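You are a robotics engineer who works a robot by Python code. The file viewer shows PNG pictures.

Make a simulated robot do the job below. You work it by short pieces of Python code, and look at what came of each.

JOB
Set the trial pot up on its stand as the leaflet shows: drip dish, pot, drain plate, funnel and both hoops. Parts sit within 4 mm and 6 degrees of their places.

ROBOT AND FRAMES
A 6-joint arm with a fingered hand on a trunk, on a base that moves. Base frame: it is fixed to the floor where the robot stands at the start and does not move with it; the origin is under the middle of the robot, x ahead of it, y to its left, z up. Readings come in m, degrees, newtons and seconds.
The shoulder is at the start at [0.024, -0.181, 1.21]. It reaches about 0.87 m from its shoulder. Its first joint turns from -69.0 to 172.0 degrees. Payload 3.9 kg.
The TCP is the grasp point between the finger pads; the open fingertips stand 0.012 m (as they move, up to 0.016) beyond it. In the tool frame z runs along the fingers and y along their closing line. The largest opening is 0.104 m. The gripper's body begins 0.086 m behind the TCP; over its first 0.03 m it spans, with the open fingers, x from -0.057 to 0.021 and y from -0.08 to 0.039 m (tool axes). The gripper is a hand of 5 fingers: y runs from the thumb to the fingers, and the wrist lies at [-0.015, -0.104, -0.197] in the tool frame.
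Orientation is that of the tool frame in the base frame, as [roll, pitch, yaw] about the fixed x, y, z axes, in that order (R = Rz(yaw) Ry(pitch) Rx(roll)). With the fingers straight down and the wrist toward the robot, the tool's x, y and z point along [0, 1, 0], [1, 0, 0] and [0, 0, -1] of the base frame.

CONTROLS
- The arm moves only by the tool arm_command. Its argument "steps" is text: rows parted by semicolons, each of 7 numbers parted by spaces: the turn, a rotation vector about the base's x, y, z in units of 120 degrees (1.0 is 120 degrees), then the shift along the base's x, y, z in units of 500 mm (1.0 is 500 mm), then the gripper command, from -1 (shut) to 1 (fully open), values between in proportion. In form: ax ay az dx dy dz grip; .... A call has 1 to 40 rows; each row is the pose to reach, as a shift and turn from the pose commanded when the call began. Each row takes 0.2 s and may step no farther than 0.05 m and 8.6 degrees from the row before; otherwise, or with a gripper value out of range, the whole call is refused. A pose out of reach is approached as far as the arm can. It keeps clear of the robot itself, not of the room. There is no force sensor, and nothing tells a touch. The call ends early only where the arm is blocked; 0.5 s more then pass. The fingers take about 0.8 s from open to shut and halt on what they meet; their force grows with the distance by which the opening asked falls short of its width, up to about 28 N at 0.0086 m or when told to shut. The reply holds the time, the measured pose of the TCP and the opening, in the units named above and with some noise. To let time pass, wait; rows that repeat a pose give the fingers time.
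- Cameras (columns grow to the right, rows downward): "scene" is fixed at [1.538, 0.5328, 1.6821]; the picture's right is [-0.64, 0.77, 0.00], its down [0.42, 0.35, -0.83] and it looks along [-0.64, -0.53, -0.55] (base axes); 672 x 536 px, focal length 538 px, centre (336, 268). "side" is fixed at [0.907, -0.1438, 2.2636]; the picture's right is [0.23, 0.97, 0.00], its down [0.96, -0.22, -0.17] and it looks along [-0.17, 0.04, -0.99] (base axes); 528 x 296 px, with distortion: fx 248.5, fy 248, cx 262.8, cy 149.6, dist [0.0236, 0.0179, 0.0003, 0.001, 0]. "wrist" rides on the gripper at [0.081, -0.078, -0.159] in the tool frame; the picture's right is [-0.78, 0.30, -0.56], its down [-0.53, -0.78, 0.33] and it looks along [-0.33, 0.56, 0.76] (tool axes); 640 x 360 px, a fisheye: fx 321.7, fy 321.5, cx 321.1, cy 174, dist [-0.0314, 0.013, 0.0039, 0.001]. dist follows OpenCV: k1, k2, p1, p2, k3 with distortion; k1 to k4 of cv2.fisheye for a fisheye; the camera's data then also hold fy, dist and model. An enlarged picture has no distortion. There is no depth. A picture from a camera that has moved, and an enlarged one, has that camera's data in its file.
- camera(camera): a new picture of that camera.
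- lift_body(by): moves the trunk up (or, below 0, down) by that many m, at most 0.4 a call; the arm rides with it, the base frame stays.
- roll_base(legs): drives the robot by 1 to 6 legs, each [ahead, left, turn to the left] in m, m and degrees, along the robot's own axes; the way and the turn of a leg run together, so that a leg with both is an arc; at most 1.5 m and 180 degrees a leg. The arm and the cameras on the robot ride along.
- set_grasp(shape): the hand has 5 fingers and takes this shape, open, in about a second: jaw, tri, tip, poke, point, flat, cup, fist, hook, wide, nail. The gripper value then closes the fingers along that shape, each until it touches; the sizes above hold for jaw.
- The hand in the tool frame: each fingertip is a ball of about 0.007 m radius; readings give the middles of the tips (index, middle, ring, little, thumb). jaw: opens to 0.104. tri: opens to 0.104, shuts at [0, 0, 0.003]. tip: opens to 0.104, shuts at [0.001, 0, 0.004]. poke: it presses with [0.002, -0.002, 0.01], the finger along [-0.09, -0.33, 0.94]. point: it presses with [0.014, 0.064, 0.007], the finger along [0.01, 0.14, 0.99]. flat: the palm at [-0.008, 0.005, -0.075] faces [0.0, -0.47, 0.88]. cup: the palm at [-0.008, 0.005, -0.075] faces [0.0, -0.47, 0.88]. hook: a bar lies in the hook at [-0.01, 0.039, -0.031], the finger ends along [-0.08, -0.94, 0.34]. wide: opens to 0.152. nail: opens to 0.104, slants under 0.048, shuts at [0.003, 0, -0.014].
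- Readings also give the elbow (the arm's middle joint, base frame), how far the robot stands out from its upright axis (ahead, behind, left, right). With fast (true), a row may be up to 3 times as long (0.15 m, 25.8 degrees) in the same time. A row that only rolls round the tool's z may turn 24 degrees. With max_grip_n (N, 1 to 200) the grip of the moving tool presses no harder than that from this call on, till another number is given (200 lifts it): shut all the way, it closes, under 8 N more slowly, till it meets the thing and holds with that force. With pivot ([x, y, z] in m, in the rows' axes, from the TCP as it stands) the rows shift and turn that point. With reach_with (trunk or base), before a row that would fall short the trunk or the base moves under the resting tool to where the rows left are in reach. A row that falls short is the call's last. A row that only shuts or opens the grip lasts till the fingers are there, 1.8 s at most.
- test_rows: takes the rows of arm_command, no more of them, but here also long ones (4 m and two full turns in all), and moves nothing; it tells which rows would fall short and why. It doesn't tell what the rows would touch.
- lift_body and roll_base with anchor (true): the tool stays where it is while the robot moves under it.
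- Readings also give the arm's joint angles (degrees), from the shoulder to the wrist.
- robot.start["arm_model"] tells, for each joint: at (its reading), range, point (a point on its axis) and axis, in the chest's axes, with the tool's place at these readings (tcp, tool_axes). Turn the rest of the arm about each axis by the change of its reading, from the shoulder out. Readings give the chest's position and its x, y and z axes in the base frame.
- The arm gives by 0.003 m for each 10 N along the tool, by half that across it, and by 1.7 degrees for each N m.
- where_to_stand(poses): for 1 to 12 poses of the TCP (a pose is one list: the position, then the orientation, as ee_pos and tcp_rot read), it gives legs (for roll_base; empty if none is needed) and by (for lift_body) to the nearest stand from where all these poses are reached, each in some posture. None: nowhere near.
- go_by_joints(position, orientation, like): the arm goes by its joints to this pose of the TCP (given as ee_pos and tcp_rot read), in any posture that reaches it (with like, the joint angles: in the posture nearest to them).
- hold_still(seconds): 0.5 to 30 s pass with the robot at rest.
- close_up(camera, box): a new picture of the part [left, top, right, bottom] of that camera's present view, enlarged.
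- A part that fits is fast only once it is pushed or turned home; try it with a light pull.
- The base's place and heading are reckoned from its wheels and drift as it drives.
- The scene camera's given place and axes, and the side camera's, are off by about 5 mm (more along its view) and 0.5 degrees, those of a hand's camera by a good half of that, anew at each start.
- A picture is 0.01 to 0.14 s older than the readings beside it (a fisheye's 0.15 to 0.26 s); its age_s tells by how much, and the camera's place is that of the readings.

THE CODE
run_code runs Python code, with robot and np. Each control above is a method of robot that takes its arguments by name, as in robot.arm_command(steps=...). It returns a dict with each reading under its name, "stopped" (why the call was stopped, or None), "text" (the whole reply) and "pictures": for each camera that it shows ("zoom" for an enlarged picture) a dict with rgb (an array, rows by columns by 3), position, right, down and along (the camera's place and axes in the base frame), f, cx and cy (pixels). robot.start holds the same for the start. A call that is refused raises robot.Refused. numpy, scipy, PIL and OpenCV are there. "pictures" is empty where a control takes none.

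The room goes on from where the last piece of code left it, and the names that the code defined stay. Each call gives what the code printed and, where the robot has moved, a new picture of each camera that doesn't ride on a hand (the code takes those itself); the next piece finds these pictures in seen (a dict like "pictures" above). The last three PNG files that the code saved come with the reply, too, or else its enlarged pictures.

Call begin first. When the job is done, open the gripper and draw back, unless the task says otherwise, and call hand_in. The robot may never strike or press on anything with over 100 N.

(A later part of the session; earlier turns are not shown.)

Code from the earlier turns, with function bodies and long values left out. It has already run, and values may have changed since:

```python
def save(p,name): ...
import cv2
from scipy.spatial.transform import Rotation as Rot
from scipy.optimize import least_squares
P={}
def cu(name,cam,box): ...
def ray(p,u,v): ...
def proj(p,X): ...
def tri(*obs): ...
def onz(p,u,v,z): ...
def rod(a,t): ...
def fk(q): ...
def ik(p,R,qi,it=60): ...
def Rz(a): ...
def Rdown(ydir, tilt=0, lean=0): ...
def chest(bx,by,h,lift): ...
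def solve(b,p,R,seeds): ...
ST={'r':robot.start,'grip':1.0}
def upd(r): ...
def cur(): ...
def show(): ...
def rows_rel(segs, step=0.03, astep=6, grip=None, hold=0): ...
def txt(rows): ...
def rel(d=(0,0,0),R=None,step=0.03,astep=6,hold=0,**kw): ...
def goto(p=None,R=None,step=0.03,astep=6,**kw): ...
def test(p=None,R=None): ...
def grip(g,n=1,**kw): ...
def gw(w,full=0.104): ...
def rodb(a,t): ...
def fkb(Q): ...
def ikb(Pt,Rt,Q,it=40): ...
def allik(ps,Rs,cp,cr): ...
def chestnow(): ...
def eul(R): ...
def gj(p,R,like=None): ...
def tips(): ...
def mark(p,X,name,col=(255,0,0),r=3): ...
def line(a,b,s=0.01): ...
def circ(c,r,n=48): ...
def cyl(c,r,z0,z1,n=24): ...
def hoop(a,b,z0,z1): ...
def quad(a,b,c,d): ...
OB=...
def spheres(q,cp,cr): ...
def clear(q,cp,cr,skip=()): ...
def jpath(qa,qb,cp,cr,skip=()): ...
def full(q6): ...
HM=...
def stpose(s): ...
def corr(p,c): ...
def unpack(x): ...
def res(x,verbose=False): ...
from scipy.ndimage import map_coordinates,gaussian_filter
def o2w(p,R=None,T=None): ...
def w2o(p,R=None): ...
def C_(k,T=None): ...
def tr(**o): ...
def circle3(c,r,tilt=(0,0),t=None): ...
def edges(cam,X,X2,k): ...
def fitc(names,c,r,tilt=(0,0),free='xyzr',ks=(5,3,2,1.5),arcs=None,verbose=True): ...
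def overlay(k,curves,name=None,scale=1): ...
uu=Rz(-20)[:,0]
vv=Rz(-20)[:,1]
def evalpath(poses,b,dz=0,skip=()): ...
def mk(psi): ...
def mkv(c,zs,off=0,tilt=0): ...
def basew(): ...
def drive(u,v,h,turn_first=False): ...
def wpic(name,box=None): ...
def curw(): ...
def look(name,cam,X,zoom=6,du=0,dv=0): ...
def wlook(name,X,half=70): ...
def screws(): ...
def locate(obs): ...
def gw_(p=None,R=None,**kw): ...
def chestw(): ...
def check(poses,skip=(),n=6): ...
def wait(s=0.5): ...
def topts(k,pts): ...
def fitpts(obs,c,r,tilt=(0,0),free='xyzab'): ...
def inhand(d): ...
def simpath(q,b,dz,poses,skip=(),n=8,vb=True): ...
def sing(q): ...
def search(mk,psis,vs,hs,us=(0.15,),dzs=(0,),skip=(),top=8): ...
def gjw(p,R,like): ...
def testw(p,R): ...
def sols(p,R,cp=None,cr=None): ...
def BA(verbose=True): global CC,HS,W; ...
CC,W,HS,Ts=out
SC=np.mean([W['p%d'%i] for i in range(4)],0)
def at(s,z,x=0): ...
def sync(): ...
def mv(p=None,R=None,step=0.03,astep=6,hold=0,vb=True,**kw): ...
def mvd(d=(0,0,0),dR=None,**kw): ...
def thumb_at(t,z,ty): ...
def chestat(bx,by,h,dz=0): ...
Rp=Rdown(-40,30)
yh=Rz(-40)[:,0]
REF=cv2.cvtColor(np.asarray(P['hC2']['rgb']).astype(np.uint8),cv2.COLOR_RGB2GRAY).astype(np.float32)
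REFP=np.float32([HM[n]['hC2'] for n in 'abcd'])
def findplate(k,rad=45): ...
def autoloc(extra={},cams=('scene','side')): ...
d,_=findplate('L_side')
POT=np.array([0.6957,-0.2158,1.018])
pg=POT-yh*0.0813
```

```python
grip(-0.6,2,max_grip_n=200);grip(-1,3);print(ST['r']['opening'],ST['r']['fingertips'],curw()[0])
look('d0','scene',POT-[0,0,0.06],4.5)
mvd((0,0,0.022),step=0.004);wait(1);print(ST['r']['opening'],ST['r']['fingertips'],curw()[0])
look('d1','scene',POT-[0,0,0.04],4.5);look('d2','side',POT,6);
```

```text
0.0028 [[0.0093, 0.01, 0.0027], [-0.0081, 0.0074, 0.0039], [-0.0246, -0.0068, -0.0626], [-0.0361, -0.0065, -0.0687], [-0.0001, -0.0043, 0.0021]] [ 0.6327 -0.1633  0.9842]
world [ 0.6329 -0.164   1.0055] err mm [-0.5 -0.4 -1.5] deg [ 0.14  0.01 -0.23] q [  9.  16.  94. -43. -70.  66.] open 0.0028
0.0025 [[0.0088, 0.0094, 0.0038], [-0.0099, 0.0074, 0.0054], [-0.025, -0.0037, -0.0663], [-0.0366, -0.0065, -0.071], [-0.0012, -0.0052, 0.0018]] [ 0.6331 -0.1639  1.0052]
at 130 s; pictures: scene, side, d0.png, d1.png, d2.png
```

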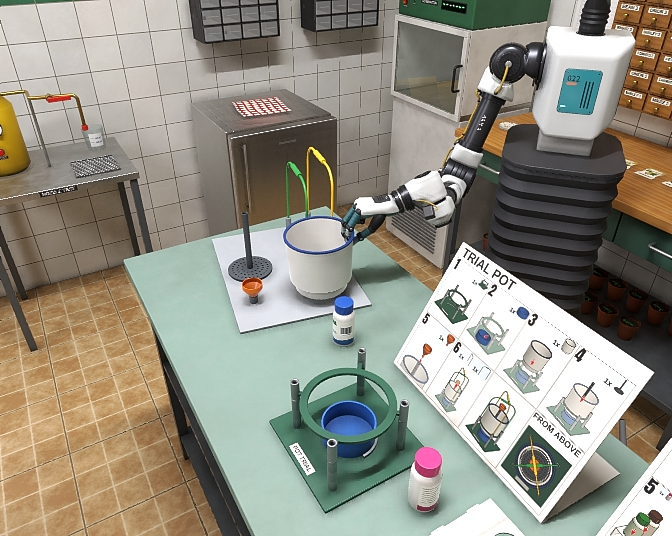

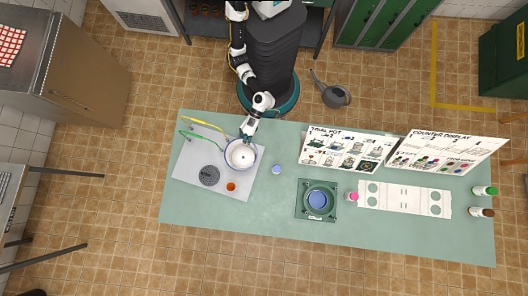

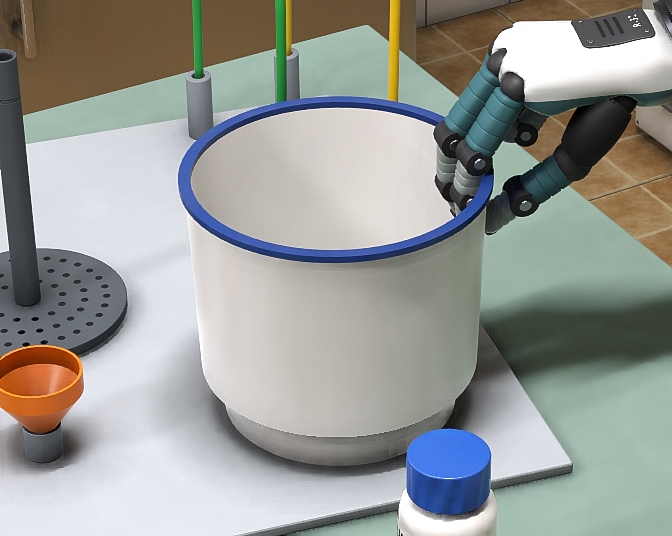

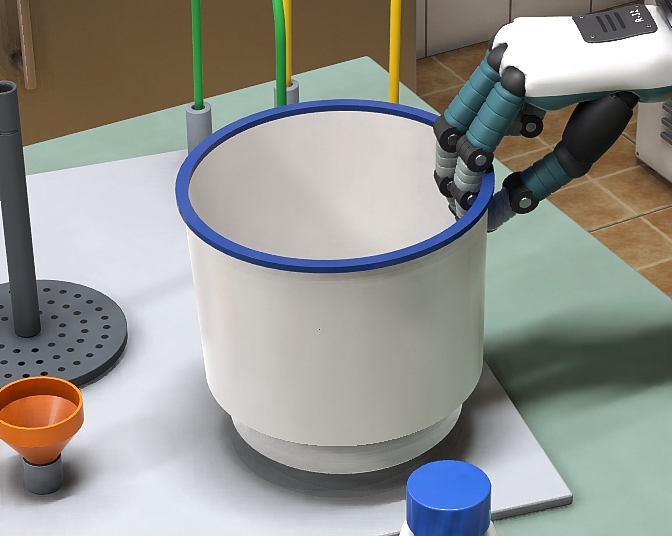

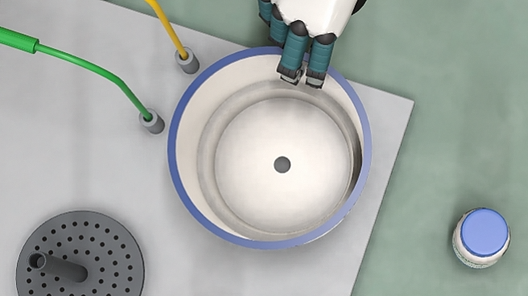

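```python
def rimfit(names,x0,r=0.0815,hw=0.0035,hh=0.0025,free='xyzab',col='blue',vb=True):
    cams=[C_(k) for k in names];x=np.r_[x0[:3],r,x0[4:6]];idx=[i for i,ch in enumerate('xyzrab') if ch in free];t=np.linspace(0,2*np.pi,120,endpoint=False)
    ims=[]
    for c in cams:
        a=np.asarray(c['rgb'],float);ims.append(((a[...,2]-np.maximum(a[...,0],a[...,1]))/(a[...,2]+20)>0.13).astype(float))
    for it,k in enumerate([22,10,6,6]):
        E=[]
        for c,im in zip(cams,ims):
            uv=proj(c,circle3(x[:3],x[3],x[4:],t));tn=proj(c,circle3(x[:3],x[3],x[4:],t+0.01))-uv;tn/=np.linalg.norm(tn,axis=1)[:,None];n=np.stack([-tn[:,1],tn[:,0]],1)
            w=np.abs(((proj(c,circle3(x[:3],x[3]+hw,x[4:],t))-uv)*n).sum(1))+np.abs(((proj(c,circle3(x[:3]+[0,0,hh],x[3],x[4:],t))-uv)*n).sum(1))
            K=k+w.max();s=np.arange(-K,K,0.25);pts=uv[:,None]+n[:,None]*s[None,:,None]
            v=map_coordinates(im,[pts[...,1],pts[...,0]],order=1,cval=1.0);tot=v.sum(1)*0.25;cen=(v*s).sum(1)/np.maximum(v.sum(1),1e-6);sd=np.sqrt((v*(s-cen[:,None])**2).sum(1)/np.maximum(v.sum(1),1e-6))
            ok=(np.abs(tot/(2*w)-1)<0.3)&(v[:,0]<0.1)&(v[:,-1]<0.1)&(sd<tot*0.36)
            E.append((uv+n*cen[:,None],n,ok))
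        def f(y):
            z=x.copy();z[idx]=y
            return np.concatenate([((proj(c,circle3(z[:3],z[3],z[4:],t))-e)*n).sum(1)[ok] for c,(e,n,ok) in zip(cams,E)])
        s=least_squares(f,x[idx],loss='cauchy',f_scale=[3,1.5,0.7,0.7][it],x_scale=0.01);x[idx]=s.x
    if vb: print('rim',x[:3],'r %.4f'%x[3],'tilt',np.degrees(x[4:]).round(2),'n',[int(e[2].sum()) for e in E],'med %.2f'%np.median(np.abs(s.fun)))
    return x
x0=rimfit(['c_pot','s_pot'],[*POT[:2],1.0155,0,0,0],free='xyzrab')
xp=rimfit(['d1','d2'],[*POT[:2],1.033,0,0,0],r=x0[3]);RR=x0[3];POTH=x0[2]-0.8685
def axis(x): return Rot.from_rotvec([x[4],x[5],0]).as_matrix()[:,2]
print('foot',xp[:3]-axis(xp)*POTH, 'hole',proj(C_('d2'),xp[:3]-axis(xp)*(POTH-0.005)));PH=inhand(xp);print(PH)
```

```text
rim [ 0.6959 -0.2163  1.0177] r 0.0818 tilt [0.02 0.06] n [120, 120] med 0.17
rim [ 0.6992 -0.2125  1.0365] r 0.0818 tilt [0.13 2.32] n [98, 103] med 0.17
foot [ 0.6932 -0.2121  0.8874] hole [[281.631  164.4238]]
(array([0.0057, 0.0866, 0.0137]), array([ 0.0262,  0.5262, -0.85  ]))
at 130 s; pictures: none, as the robot has not moved
```

```python
del OB['pot']
p,R=curw();HELD={'S':None}
def sethold(Xw,r=0.003):
    p,R=curw();HELD['S']=None if Xw is None else np.c_[(Xw-p)@R,np.full(len(Xw),r)]
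sethold(np.vstack([circle3(xp[:3]-axis(xp)*h,r,xp[4:],np.linspace(0,6.28,24)) for h,r in[(0,0.085),(0.06,0.081),(0.115,0.081),(0.149,0.068)]]))
def clear(q,cp,cr,skip=()):
    S=spheres(q,cp,cr);out={};Hh=None
    if HELD['S'] is not None:
        t,R,_,_=fk(np.array(q,float));Hh=HELD['S'].copy();Hh[:,:3]=(Hh[:,:3]@R.T+t)@cr.T+cp
    for k,X in OB.items():
        if k in skip: continue
        out[k]=float((np.linalg.norm(S[:,None,:3]-X[None],axis=2)-S[:,3:4]).min())
        if Hh is not None and 'h_'+k not in skip: out['h_'+k]=float((np.linalg.norm(Hh[:,None,:3]-X[None],axis=2)-Hh[:,3:4]).min())
    m=(S[:,:3]@uu>0.43)
    if m.any(): out['table']=float((S[m,2]-S[m,3]).min()-0.862)
    k=min(out,key=out.get);return round(out[k],3),k
def potpose(c,zrim,psi,tilt=32):
    R=Rdown(psi,tilt);return np.array([c[0],c[1],zrim])-R@PH[0],R
c1=POT+0.06*vv+0.01*uu
A=[potpose(xp[:3],1.12,-40,31),potpose(c1,1.2,-30),potpose(c1+0.02*vv,1.2,-10)]
check(A)
cp,cr=chestw();q=np.array(ST['r']['joint angles'])
for p_,R_ in A: q,e=ik(cr.T@(p_-cp),cr.T@R_,q)
b=0.15*uu+0.2*vv
simpath(q,(b[0],b[1],20),0,[potpose(SC-0.1*vv,1.2,20),potpose(SC,1.2,35),potpose(SC,1.08,35)],skip=('h_posts',));
```

```text
margin 26 (0.043, 'h_green') [ 11.  38.   0. 118.  -3. -71.  44.]
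  at [0.905 0.003 1.166] [ 25.  29.   0. 106.  24. -60.   9.] margin 27 (0.089, 'h_bottle') jump 5
  at [0.95  0.079 1.166] [ 39.  21.   0.  89.  37. -61. -14.] margin 27 (0.089, 'h_bottle') jump 5
  at [0.95  0.079 1.046] [ 31.  19.   0.  81.  41. -46. -24.] margin 27 (0.066, 'h_pink') jump 5
at 130 s; pictures: none, as the robot has not moved
```

```python
for p_,R_ in A: mv(p_,R_,step=0.015,astep=3)
r=drive(0.15,0.2,20);sync()
B=[potpose(SC-0.1*vv,1.2,20),potpose(SC,1.2,35)]
if check(B):
    for p_,R_ in B: mv(p_,R_,step=0.015,astep=3)
wait()
def potnow():
    p,R=curw();c=p+R@PH[0];n=R@PH[1];return np.r_[c,RR,-np.arcsin(n[1]),np.arcsin(n[0])]
autoloc()
def potmeas():
    global PH,xp
    x=potnow();look('d1','scene',x[:3]-[0,0,0.09],2.6);look('d2','side',x[:3],4.5)
    xp=rimfit(['d1','d2'],x,r=RR);PH=inhand(xp);ft=xp[:3]-axis(xp)*POTH;print('foot',ft,'off mm',((ft-SC)*1000)[:2].round(1),'rim off',((xp[:3]-SC)*1000)[:2].round(1),PH)
potmeas();wlook('d3',SC,150);
```

```text
world [ 0.6341 -0.1635  1.0869] err mm [ 0.8  1.1 -0.2] deg [ 0.05  0.22 -0.13] q [ 14.  18. 103. -39. -79.  55.] open 0.0023
world [ 0.654  -0.129   1.1641] err mm [ 1.  -1.6 -1.6] deg [ 0.12 -0.19 -0.03] q [ 23.  17. 109. -32. -81.  40.] open 0.0025
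world [ 0.6514 -0.1361  1.1651] err mm [-0.6 -0.5 -0.6] deg [ 0.1  -0.02 -0.13] q [ 11.  37. 119.  -4. -72.  43.] open 0.0024
t 137.3 pos [0.8427, -0.1145, 1.1634] rot [148.2, -0.1, 79.2] open 0.0024 q [11.2, 37.4, 0.0, 118.5, -3.9, -72.2, 42.8] elbow [0.4252, -0.1966, 1.0954] base [0.2102, 0.1353, 19.0] trunk [-0.449, 0.009]
base u,v,h 0.1485 0.2008 19.37
margin 27 (0.061, 'h_posts') [ 39.  21.   0.  90.  37. -61. -14.]
world [0.9048 0.0036 1.1662] err mm [0.1 0.8 0.5] deg [ 0.16 -0.15 -0.03] q [ 26.  29. 107.  24. -61.   9.] open 0.0023
world [0.9501 0.0794 1.1672] err mm [0.2 0.7 1.5] deg [ 0.03 -0.22 -0.23] q [ 39.  20.  90.  36. -62. -13.] open 0.0022
L_scene shift [2.3 0.8] score 0.49
L_side shift [ 0.5 -0.4] score 0.65
L_side [[0.0, -0.0], [-0.0, 0.0], [0.0, -0.0], [-0.0, 0.0]]
T [-0.0013  0.0016  0.371 ] tcp moved [-0.0002  0.0004  0.    ]
rim [1.0138 0.13   1.1999] r 0.0818 tilt [-1.02 -0.72] n [112, 108] med 0.20
foot [1.0157 0.1273 1.0507] off mm [ 2.9 -2.3] rim off [1.  0.4] (array([0.0048, 0.0857, 0.0153]), array([ 0.0236,  0.5326, -0.846 ]))
at 143 s; pictures: scene, side, d1.png, d2.png, d3.png
```

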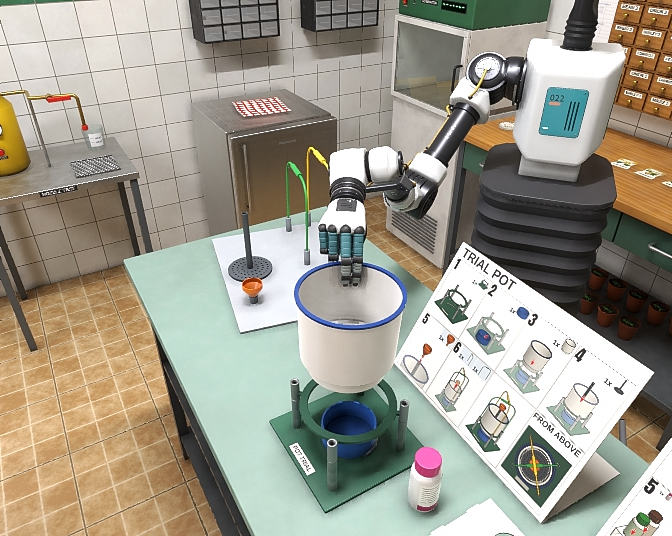

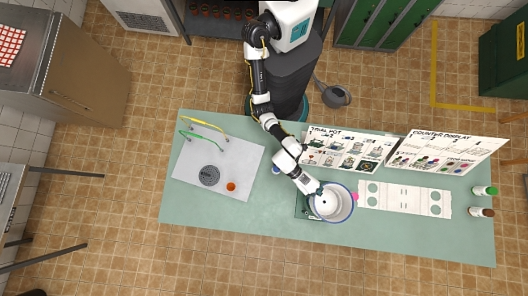

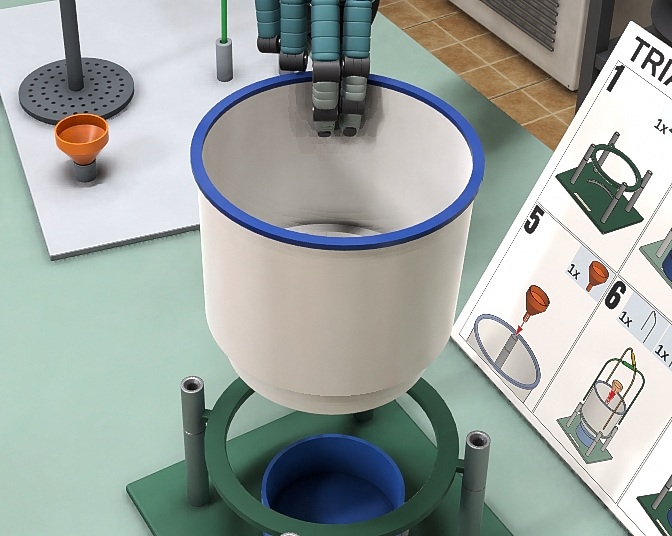

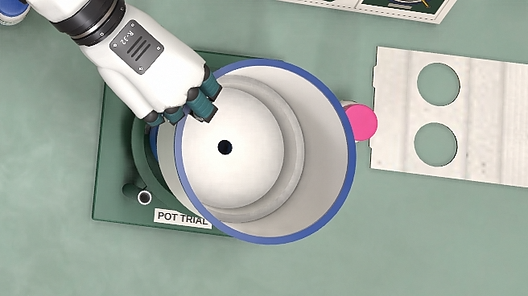

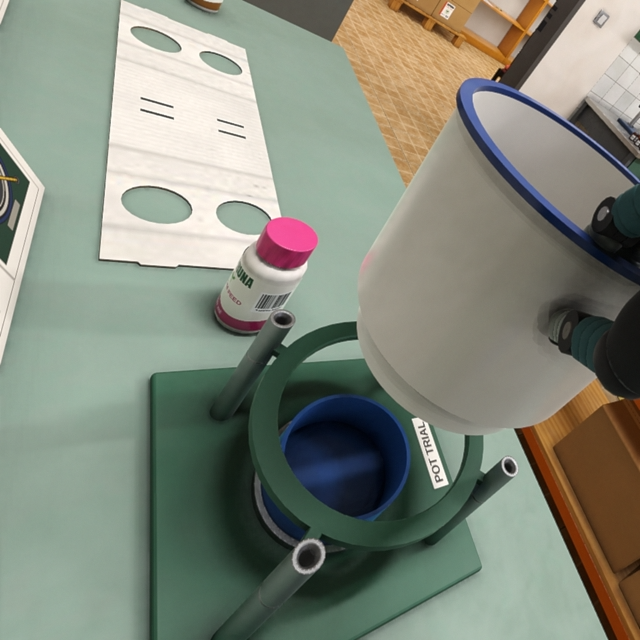

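```python
def align(n,target=(0,0,1)):
    a=np.cross(n,target);s=np.linalg.norm(a);return np.eye(3) if s<1e-9 else rod(a/s,np.arcsin(s))
def place(ptool,goal,dR=np.eye(3),**kw):
    # bring the tool-fixed point ptool to goal, after turning by dR; correction is applied to the commanded pose
    p,R=curw();pn=np.array(goal)-dR@R@ptool;return mvd(pn-p,dR,**kw)
def potgo(zf,level=True,**kw):
    ftool=PH[0]-PH[1]*POTH;p,R=curw();return place(ftool,(SC[0],SC[1],zf),align(R@PH[1]) if level else np.eye(3),**kw)
potgo(1.0,step=0.012);potgo(0.972,step=0.008);wait();potmeas();wlook('d3',SC,150);
```

```text
world [0.9478 0.0798 1.1154] err mm [-0.5  0.6  0.5] deg [ 0.24 -0.08 -0.13] q [ 35.  20.  88.  38. -56. -16.] open 0.0022
world [0.9497 0.081  1.0887] err mm [0.3 1.4 0.7] deg [ 0.25  0.16 -0.13] q [ 33.  20.  85.  39. -52. -18.] open 0.0029
rim [1.0188 0.1182 1.1238] r 0.0818 tilt [ 2.17 -0.72] n [111, 73] med 0.22
foot [1.0207 0.1238 0.9747] off mm [ 7.9 -5.8] rim off [  6.  -11.4] (array([-0.0081,  0.0848,  0.0118]), array([ 0.0022,  0.5042, -0.8636]))
at 146 s; pictures: scene, side, d1.png, d2.png, d3.png
```

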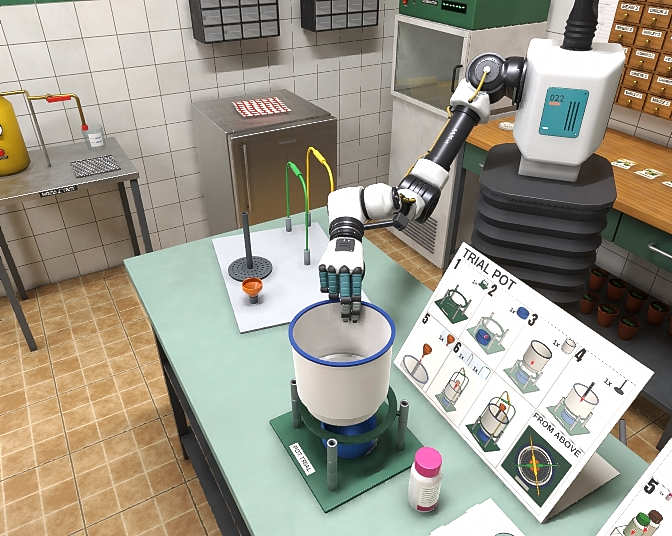

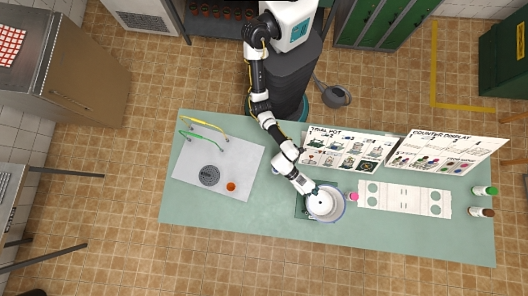

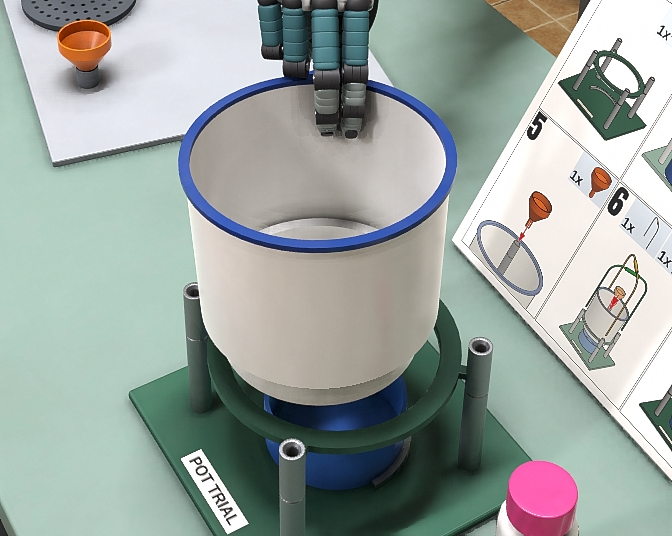

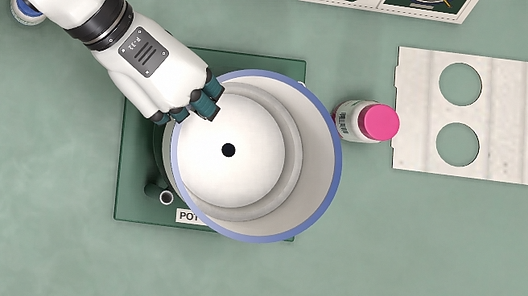

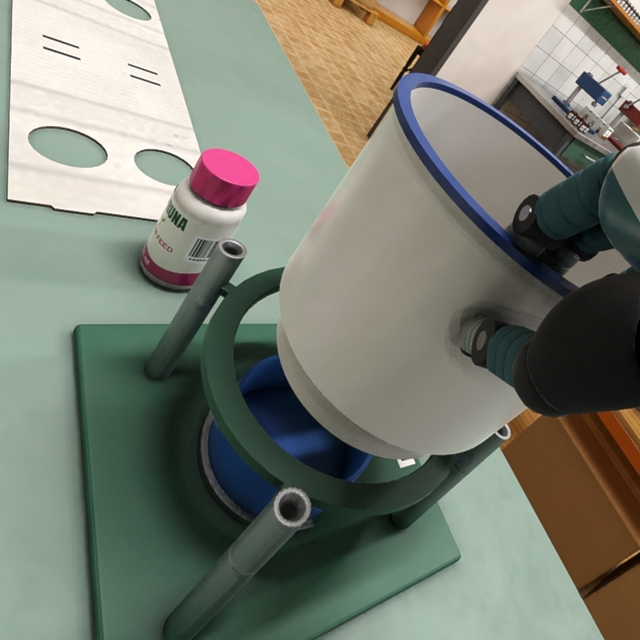

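```python
print(ST['r']['fingertips']);wait(1);potmeas();print(ST['r']['fingertips'])
potgo(0.974,step=0.003,astep=1);wait();potmeas();print(ST['r']['fingertips'])
```

```text
[[0.0086, 0.0104, 0.0027], [-0.0074, 0.0064, 0.0031], [-0.025, -0.0037, -0.0663], [-0.0366, -0.0065, -0.071], [0.0004, -0.0062, 0.0018]]
rim [1.019  0.1183 1.124 ] r 0.0818 tilt [ 1.98 -0.8 ] n [110, 75] med 0.17
foot [1.021  0.1234 0.9749] off mm [ 8.3 -6.2] rim off [  6.2 -11.3] (array([-0.0079,  0.085 ,  0.0119]), array([ 0.004 ,  0.5048, -0.8632]))
[[0.0086, 0.0104, 0.0027], [-0.0074, 0.0064, 0.0031], [-0.025, -0.0037, -0.0663], [-0.0366, -0.0065, -0.071], [0.0004, -0.0062, 0.0018]]
world [0.9417 0.0905 1.0911] err mm [-1.1  0.7  1.6] deg [ 0.25 -0.07 -0.31] q [ 33.  17.  87.  35. -55. -17.] open 0.0026
rim [1.0123 0.1295 1.1227] r 0.0818 tilt [ 0.02 -0.06] n [110, 101] med 0.21
foot [1.0124 0.1296 0.9735] off mm [-0.4 -0. ] rim off [-0.5 -0.1] (array([-0.0076,  0.0852,  0.013 ]), array([ 0.0039,  0.5036, -0.8639]))
[[0.0086, 0.0104, 0.0027], [-0.0074, 0.0064, 0.0031], [-0.025, -0.0037, -0.0663], [-0.0366, -0.0065, -0.071], [0.0004, -0.0062, 0.0018]]
at 149 s; pictures: scene, side, d1.png, d2.png
```

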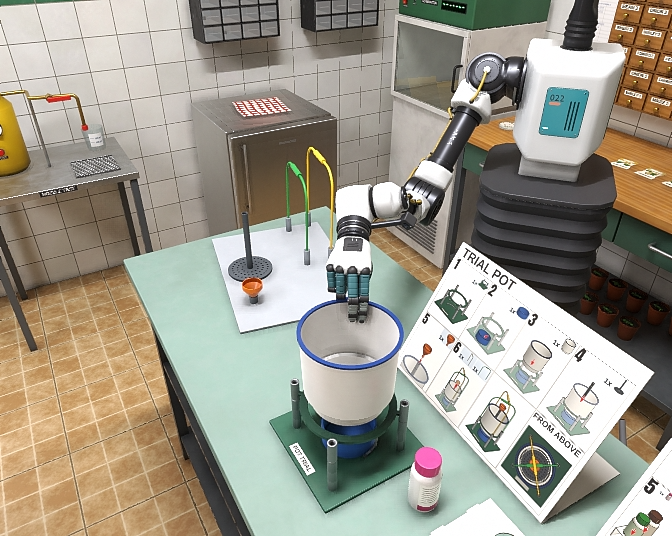

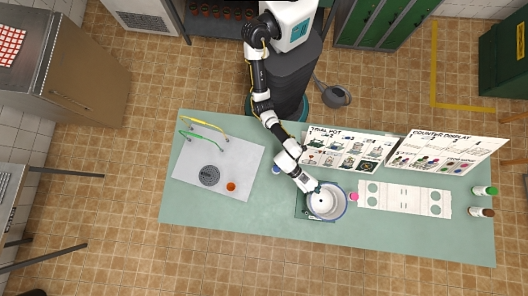

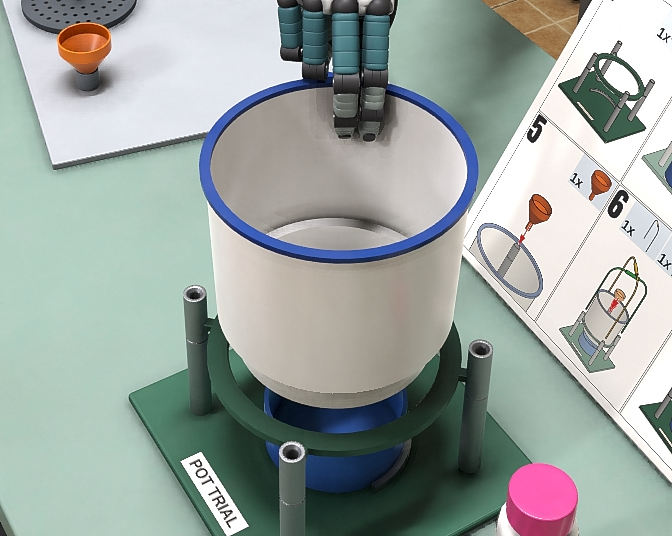

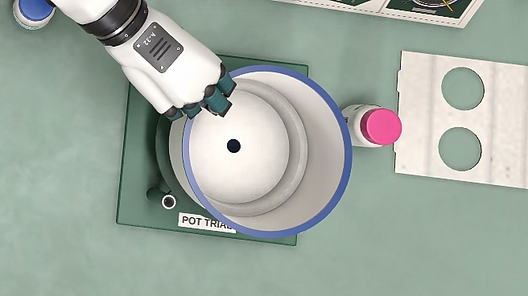

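```python
mvd((0,0,-0.02),step=0.004);wait();potmeas()
ft=xp[:3]-axis(xp)*POTH
if np.linalg.norm((ft-SC)[:2])<0.003:
    potgo(0.937,step=0.004,astep=1);wait();potmeas();wlook('d3',SC,150)
```

```text
world [0.9433 0.0906 1.0706] err mm [0.5 0.8 1.1] deg [ 0.19  0.01 -0.41] q [ 32.  17.  85.  36. -53. -19.] open 0.0026
rim [1.0123 0.1303 1.1026] r 0.0818 tilt [-0.31 -0.19] n [109, 103] med 0.18
foot [1.0128 0.1295 0.9534] off mm [ 0.  -0.2] rim off [-0.5  0.6] (array([-0.0065,  0.0844,  0.0127]), array([ 0.0098,  0.5048, -0.8632]))
world [0.9446 0.0877 1.054 ] err mm [ 1.4 -1.7  0.9] deg [-0.12 -0.17 -0.41] q [ 32.  17.  83.  37. -51. -20.] open 0.0026
rim [1.0134 0.1291 1.0868] r 0.0818 tilt [-0.28 -0.22] n [110, 103] med 0.21
foot [1.014  0.1283 0.9376] off mm [ 1.2 -1.3] rim off [ 0.6 -0.6] (array([-0.0051,  0.0854,  0.0123]), array([ 0.0097,  0.5041, -0.8636]))
at 153 s; pictures: scene, side, d1.png, d2.png, d3.png
```

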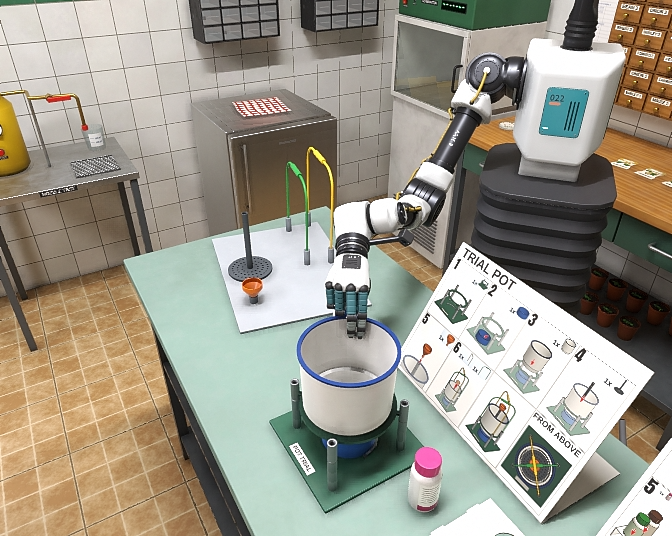

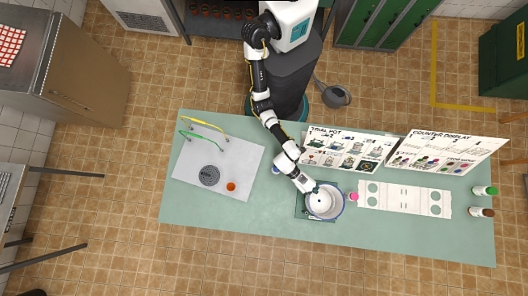

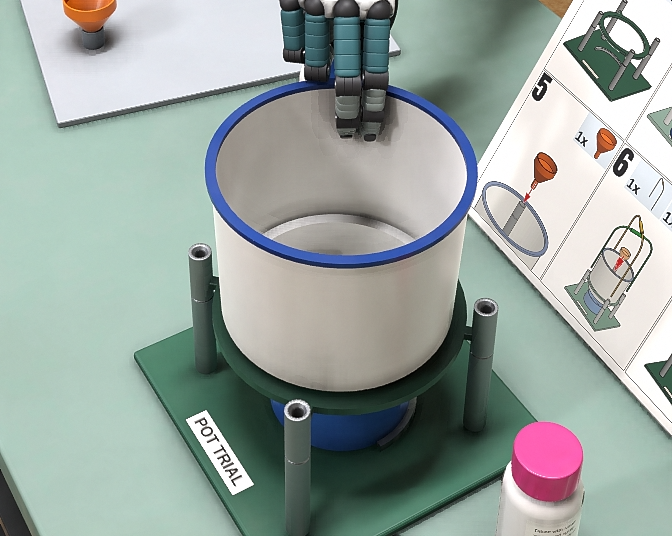

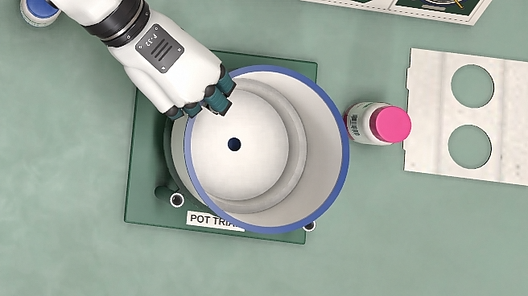

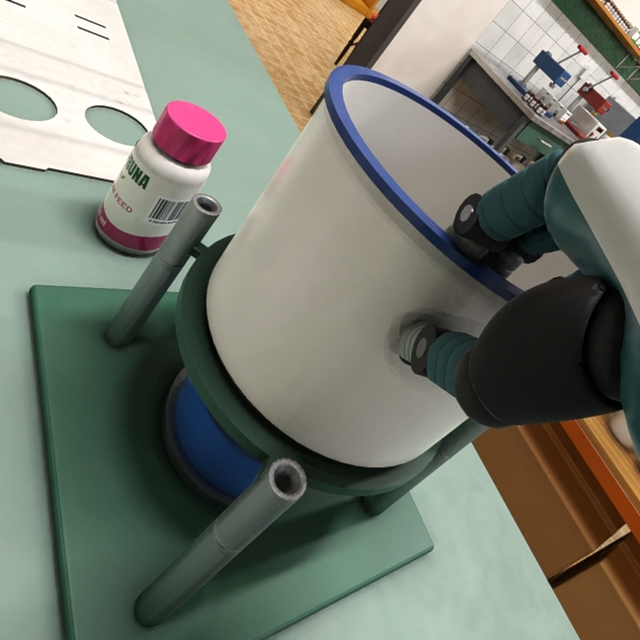

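```python
mvd((-0.0008,0.0009,-0.005),step=0.002);wait();potmeas()
mvd((0,0,-0.003),step=0.002);wait();potmeas()
mvd((0,0,-0.002),step=0.002);wait();potmeas();wlook('d3',SC,150);
```

```text
world [0.943  0.0908 1.049 ] err mm [0.6 0.5 0.9] deg [-0.12 -0.17 -0.41] q [ 31.  17.  83.  36. -50. -20.] open 0.0026
rim [1.0123 0.1311 1.082 ] r 0.0818 tilt [-0.29 -0.05] n [110, 105] med 0.22
foot [1.0125 0.1304 0.9327] off mm [-0.3  0.7] rim off [-0.5  1.5] (array([-0.0062,  0.0858,  0.0118]), array([ 0.0082,  0.5063, -0.8623]))
world [0.9439 0.0906 1.047 ] err mm [1.5 0.3 1.9] deg [-0.01 -0.34 -0.21] q [ 31.  17.  83.  37. -50. -21.] open 0.0024
rim [1.0127 0.1303 1.0803] r 0.0818 tilt [ 0.26 -0.09] n [110, 94] med 0.21
foot [1.013  0.1309 0.9311] off mm [0.2 1.3] rim off [-0.   0.6] (array([-0.0065,  0.0856,  0.0112]), array([ 0.0041,  0.5012, -0.8653]))
world [0.9435 0.0905 1.0468] err mm [1.1 0.2 3.7] deg [ 0.04 -0.06 -0.31] q [ 31.  17.  83.  37. -50. -21.] open 0.0025
rim [1.0123 0.1301 1.0805] r 0.0818 tilt [ 0.26 -0.27] n [108, 95] med 0.17
foot [1.013  0.1308 0.9312] off mm [0.2 1.2] rim off [-0.5  0.5] (array([-0.0058,  0.0867,  0.0109]), array([ 0.006 ,  0.4989, -0.8666]))
at 156 s; pictures: scene, side, d1.png, d2.png, d3.png
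```

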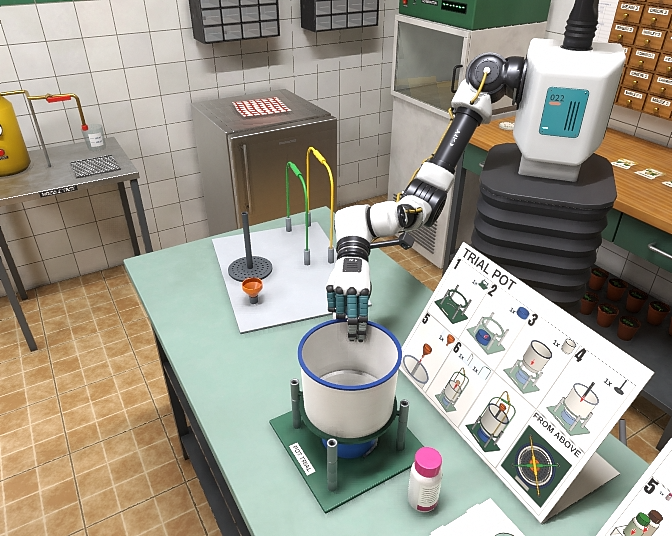

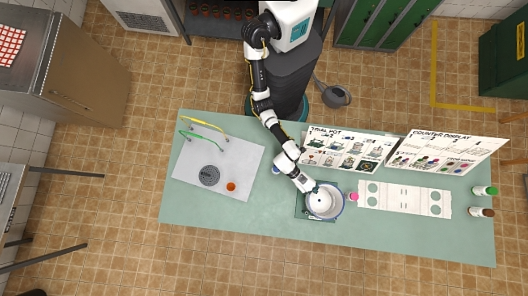

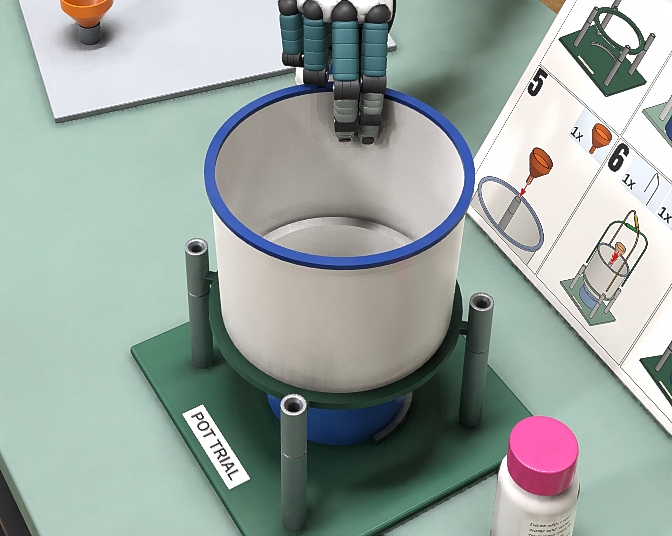

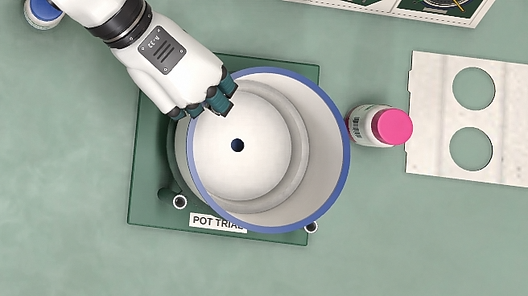

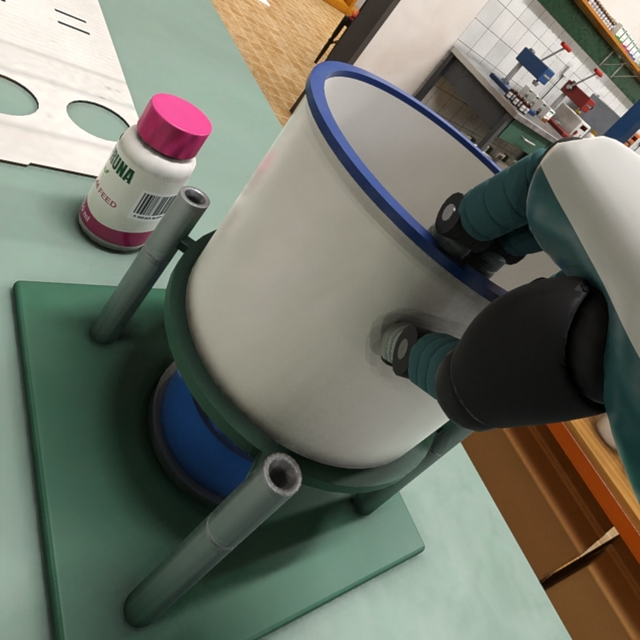

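```python
mvd((0,0,0.002),step=0.002);grip(-0.85,2);grip(-0.6,2);grip(-0.15,2);sethold(None)
mvd(0.003*Rz(35)[:,0]+[0,0,0.01],step=0.005);mvd((0,0,0.07),step=0.012);mvd((-0.02,-0.02,0.09),step=0.03);wait()
look('d1','scene',xp[:3]-[0,0,0.09],3);look('d2','side',xp[:3],5)
xp=rimfit(['d1','d2'],xp,r=RR);POTS=xp.copy();print('off',((xp[:3]-SC)*1000)[:2].round(1))
print(proj(C_('d1'),[W['p%d'%i] for i in range(1,4)]))
OB['pot']=cyl(SC,0.085,0.96,1.083)
```

```text
world [0.9427 0.0892 1.0462] err mm [ 0.3 -1.1  1.1] deg [ 0.13 -0.   -0.21] q [ 31.  17.  83.  37. -50. -21.] open 0.0025
world [0.9447 0.0916 1.0549] err mm [-0.1 -0.4 -0.2] deg [ 0.26 -0.03 -0.21] q [ 32.  17.  83.  36. -51. -20.] open 0.0431
world [0.9441 0.0896 1.1267] err mm [-0.7 -2.4  1.6] deg [ 0.01  0.16 -0.31] q [ 37.  18.  88.  34. -60. -15.] open 0.0431
world [0.9242 0.0715 1.2162] err mm [-0.6 -0.5  1.1] deg [ 0.13 -0.   -0.31] q [ 42.  23.  97.  36. -71.  -7.] open 0.0431
rim [1.0129 0.1303 1.08  ] r 0.0818 tilt [0.21 0.02] n [117, 104] med 0.19
off [0.1 0.6]
[[502.4817 305.267 ]
 [285.0911 423.2308]
 [173.6118 240.8541]]
at 165 s; pictures: scene, side, d1.png, d2.png
```

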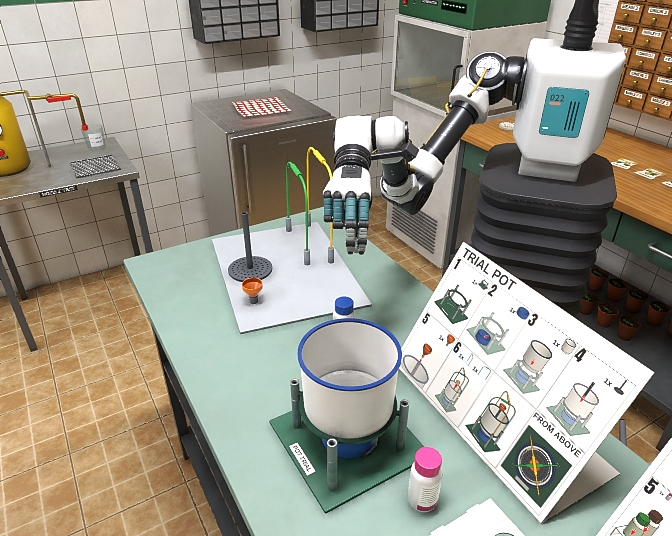

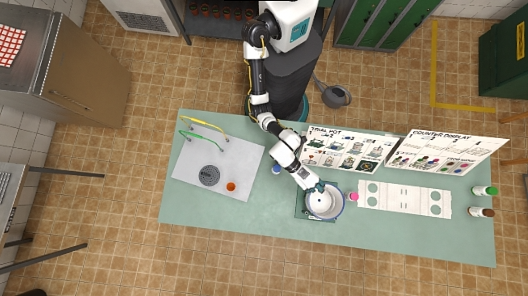

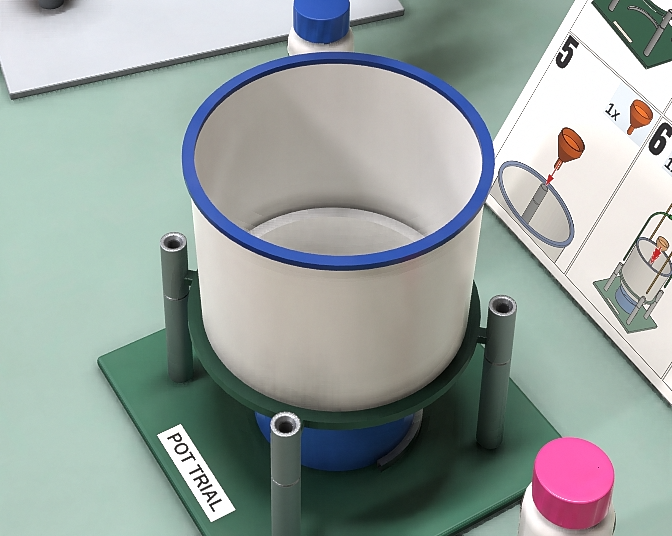

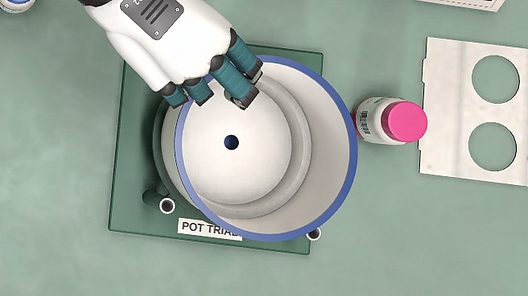

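```python
TB=W['tube'].copy();print(TB)
print('pick');r1=search(mkv(TB,(1.03,1.1,1.2,1.28)),[-40,-20,0,20],[-0.1,0.0,0.1,0.2],[-20,0,20,40],us=(0.1,0.15),skip=('tube',),top=8)
print('place');r2=search(mkv(SC,(1.10,1.15,1.2,1.28)),[10,25,40,55],[0.1,0.2,0.28],[20,30,40,50,60],skip=('pot',),top=8)
```

```text
[ 0.7495 -0.4167  1.0443]
pick
1.01 20 0.1 0.1 0 0 20 (0.042, 'yellow') sv -0.030 [58, 30, 40, 41, -74, -44] [87, 29, 35, 29, -95, -39]
1.00 20 0.15 0.0 -20 0 20 (0.04, 'yellow') sv -0.043 [62, -2, 39, 22, -72, -39] [86, -2, 38, 22, -93, -31]
0.95 0 0.1 0.2 0 0 19 (0.04, 'yellow') sv -0.029 [55, 37, 40, 39, -67, -30] [87, 36, 34, 22, -90, -29]
0.83 0 0.15 -0.1 20 0 13 (0.033, 'green') sv 0.048 [-53, 123, 96, 29, -17, 111] [-16, 132, 102, 100, -36, 49]
0.75 -40 0.15 0.2 -20 0 27 (0.03, 'yellow') sv -0.063 [56, 7, 45, -6, -65, 16] [81, 7, 44, -7, -88, 11]
0.70 20 0.15 -0.1 -20 0 10 (0.045, 'yellow') sv -0.037 [64, -12, 34, 14, -67, -33] [87, -12, 34, 16, -87, -24]
0.69 20 0.15 0.2 0 0 10 (0.029, 'yellow') sv -0.044 [44, 44, 55, 57, -78, -44] [78, 42, 51, 41, -105, -39]
0.68 20 0.1 0.1 20 0 16 (0.047, 'yellow') sv -0.020 [9, 70, 70, 82, -57, -23] [56, 67, 68, 62, -99, -21]
place
1.57 25 0.15 0.1 60 0 24 (0.109, 'leaf') sv -0.047 [41, 52, 60, 33, -73, 11] [74, 47, 50, 16, -91, -1]
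1.55 10 0.15 0.1 60 0 23 (0.088, 'leaf') sv -0.053 [42, 48, 60, 20, -76, 26] [73, 45, 51, 6, -92, 13]
1.51 40 0.15 0.2 40 0 23 (0.071, 'leaf') sv -0.046 [56, 34, 54, 33, -78, -20] [82, 31, 44, 22, -92, -22]
1.40 25 0.15 0.2 40 0 22 (0.056, 'leaf') sv -0.061 [52, 32, 59, 22, -77, -2] [77, 30, 51, 14, -93, -7]
1.25 25 0.15 0.28 20 0 20 (0.05, 'leaf') sv -0.040 [64, 13, 45, 15, -74, -14] [86, 12, 35, 11, -85, -14]
1.25 10 0.15 0.2 30 0 19 (0.058, 'leaf') sv -0.042 [63, 15, 43, 1, -70, 9] [85, 14, 34, -3, -82, 6]
1.23 10 0.15 0.1 50 0 18 (0.077, 'leaf') sv -0.038 [59, 31, 44, 5, -71, 18] [85, 30, 33, -4, -82, 11]
1.19 40 0.15 0.1 60 0 25 (0.121, 'leaf') sv -0.036 [44, 53, 55, 43, -72, -9] [79, 48, 43, 23, -90, -18]
at 165 s; pictures: none, as the robot has not moved
```

```python
r1=search(mkv(TB,(1.03,1.1,1.2,1.28)),[20,40,60],[-0.4,-0.3,-0.2,-0.1,0.0],[0,10,20,30,40],us=(0.1,0.15),skip=('tube',),top=10)
```

```text
1.10 20 0.15 -0.3 40 0 16 (0.048, 'green') sv 0.043 [-50, 116, 94, 37, -16, 95] [-12, 124, 98, 98, -42, 41]
1.02 40 0.15 -0.4 20 0 25 (0.041, 'yellow') sv -0.050 [60, 5, 43, 18, -69, -25] [84, 5, 41, 15, -90, -20]
0.99 60 0.15 -0.4 30 0 15 (0.055, 'yellow') sv -0.050 [56, 20, 49, 37, -78, -43] [82, 20, 46, 30, -100, -36]
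0.99 20 0.15 -0.2 30 0 16 (0.047, 'green') sv 0.030 [-50, 117, 94, 33, -10, 93] [-13, 127, 99, 108, -37, 28]
0.92 60 0.1 -0.3 30 0 14 (0.043, 'yellow') sv -0.033 [57, 31, 43, 46, -80, -52] [86, 30, 38, 34, -101, -46]
0.90 40 0.1 -0.2 10 0 21 (0.036, 'yellow') sv -0.038 [61, 14, 40, 32, -74, -42] [86, 14, 37, 26, -94, -35]
0.86 40 0.15 0.0 20 0 13 (0.043, 'yellow') sv -0.031 [8, 67, 84, 83, -63, -29] [49, 65, 83, 76, -102, -20]
0.85 40 0.1 -0.1 30 0 13 (0.042, 'yellow') sv -0.036 [13, 64, 77, 77, -63, -24] [55, 62, 75, 65, -102, -20]
0.85 40 0.1 -0.4 40 0 19 (0.034, 'yellow') sv -0.056 [48, 33, 55, 35, -71, -19] [77, 32, 51, 24, -96, -19]
0.84 20 0.1 -0.2 0 0 13 (0.046, 'yellow') sv -0.027 [66, 0, 30, 14, -61, -23] [90, 0, 28, 12, -82, -18]
at 165 s; pictures: none, as the robot has not moved
```

```python
def relpose(pw,Rw,u,v,h):
    # world pose the hand must have now so that it has (pw,Rw) once the base stands at u,v,h
    b,h0=basew();A=Rz(h0-h);return A@(np.array(pw)-u*uu-v*vv)+b,A@Rw
for u,v,h in [(0.15,0.0,-20),(0.14,0.02,-15),(0.14,0.05,-10),(0.13,0.05,-8)]:
    b=u*uu+v*vv;print(u,v,h,[(round(m),c,round(sing(qs[0]),3),round(sing(qs[-1]),3)) for m,c,qs in evalpath(mkv(TB,(1.03,1.1,1.2,1.28))(20),(b[0],b[1],h),0,('tube',))])
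Rt=Rdown(20);p_,R_=relpose((TB[0],TB[1],1.28),Rt,0.14,0.02,-15);print(p_)
if check([(p_,R_)]):
    mv(p_,R_);r=drive(0.14,0.02,-15);sync();grip(-0.3,2)
    if check([((TB[0],TB[1],1.28),Rt),((TB[0],TB[1],1.08),Rt)],skip=('tube',)):
        mv((TB[0],TB[1],1.25),Rt);mv((TB[0],TB[1],1.085),Rt);wait();autoloc();wlook('d3',TB-[0,0,0.08],130);overlay('d3',[np.array(list(W.values()))],'d3')
```

```text
0.15 0.0 -20 [(20, (0.04, 'yellow'), np.float64(-0.048), np.float64(-0.043))]
0.14 0.02 -15 [(20, (0.034, 'yellow'), np.float64(-0.055), np.float64(-0.049))]
0.14 0.05 -10 [(15, (0.022, 'yellow'), np.float64(-0.068), np.float64(-0.062))]
0.13 0.05 -8 [(16, (0.025, 'yellow'), np.float64(-0.063), np.float64(-0.057))]
[0.9313 0.1633 1.28  ]
margin 18 (0.099, 'leaf') [ 83.   5.   0.  44.  24. -96. -31.]
world [0.9306 0.1629 1.2805] err mm [-0.7 -0.4  0.5] deg [ 0.14  0.02 -0.  ] q [ 83.   5.  45.  23. -97. -30.] open 0.0431
t 170.7 pos [0.7446, -0.4301, 1.281] rot [179.9, -0.2, 108.9] open 0.0431 q [83.2, 5.0, 0.0, 44.5, 23.3, -96.7, -30.2] elbow [0.4161, -0.3266, 1.3386] base [0.1441, -0.0339, -15.7] trunk [-0.449, 0.009]
base u,v,h 0.1452 0.0194 -15.33
margin 18 (0.056, 'yellow') [ 61.   5.   0.  51.  25. -82. -36.]
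world [ 0.7497 -0.4166  1.2495] err mm [ 0.1  0.2 -0.5] deg [ 0.26 -0.12 -0.13] q [ 79.   4.  48.  24. -96. -30.] open 0.035
world [ 0.75   -0.4183  1.0836] err mm [ 0.4 -1.5 -1.4] deg [ 0.26 -0.12 -0.13] q [ 62.   5.  51.  25. -83. -35.] open 0.035
L_scene shift [3.2 0.8] score 0.65
L_side shift [ 0.  -1.1] score 0.62
L_scene [[-0.4, -0.9], [-0.4, -0.9], [-0.4, -1.0], [-0.4, -1.0]]
L_side [[0.8, -0.2], [0.8, -0.2], [0.8, -0.2], [0.8, -0.2]]
T [-0.0021  0.0023  0.3704] tcp moved [-0.0008  0.0007  0.    ]
at 176 s; pictures: scene, side, L_scene.png, L_side.png, d3.png
```

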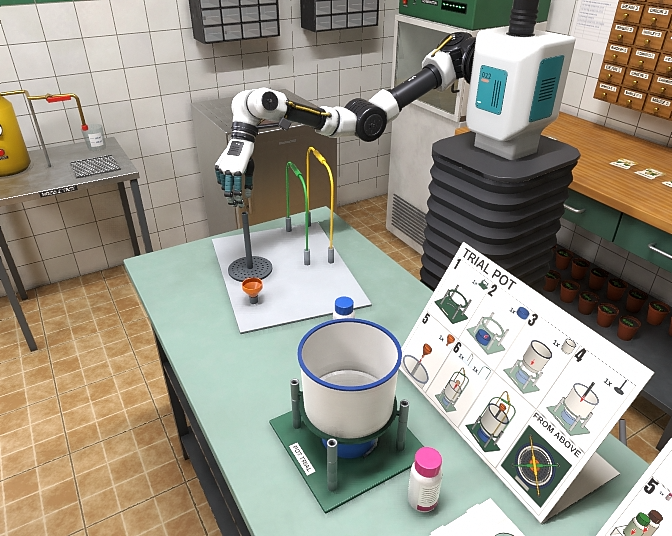

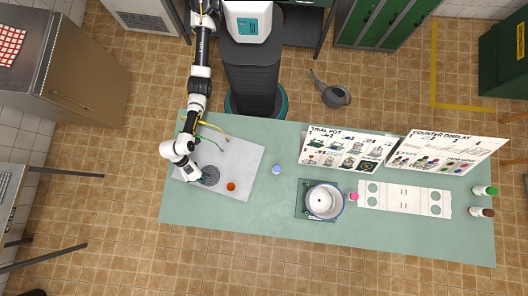

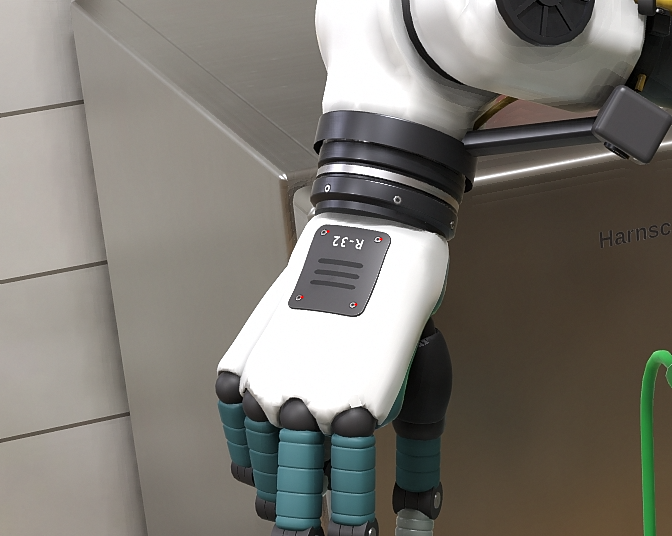

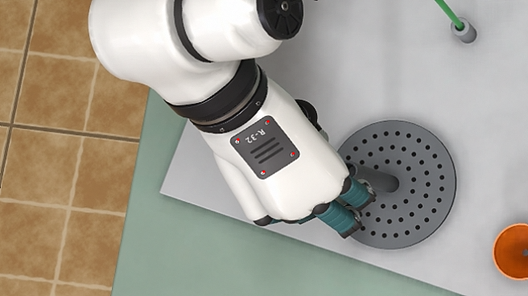

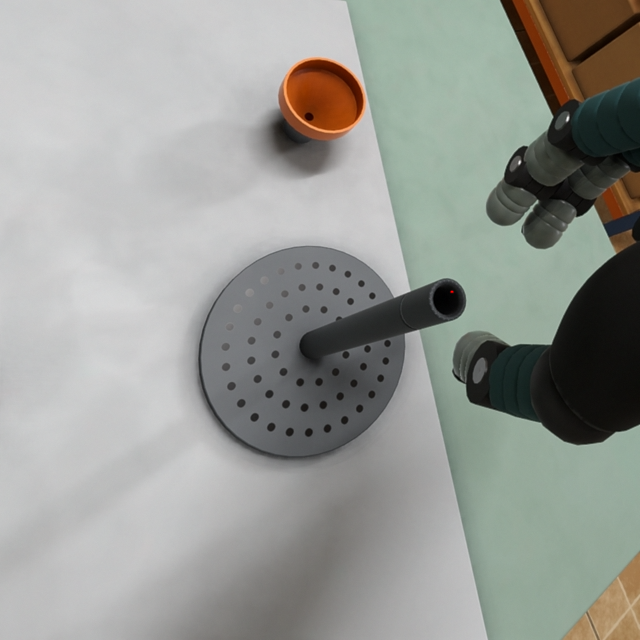

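```python
print(onz(C_('d3'),448,300,TB[2])-TB)
P['kG3']=P['d3']
look('d1','scene',TB+[0,0,0.02]);overlay('d1',[o2w(tips()),TB[None]],'d1');overlay('d3',[o2w(tips()),TB[None],circle3([TB[0],TB[1],0.8765],0.059)],'d3',scale=1)
print(proj(C_('d3'),o2w(tips())))
```

```text
[-0.0034 -0.0012  0.    ]
[[507.0679 203.1322]
 [541.4058 224.5459]
 [695.094  304.5169]
 [743.4209 321.8769]
 [482.2828 348.1515]]
at 176 s; pictures: d1.png, d3.png
```

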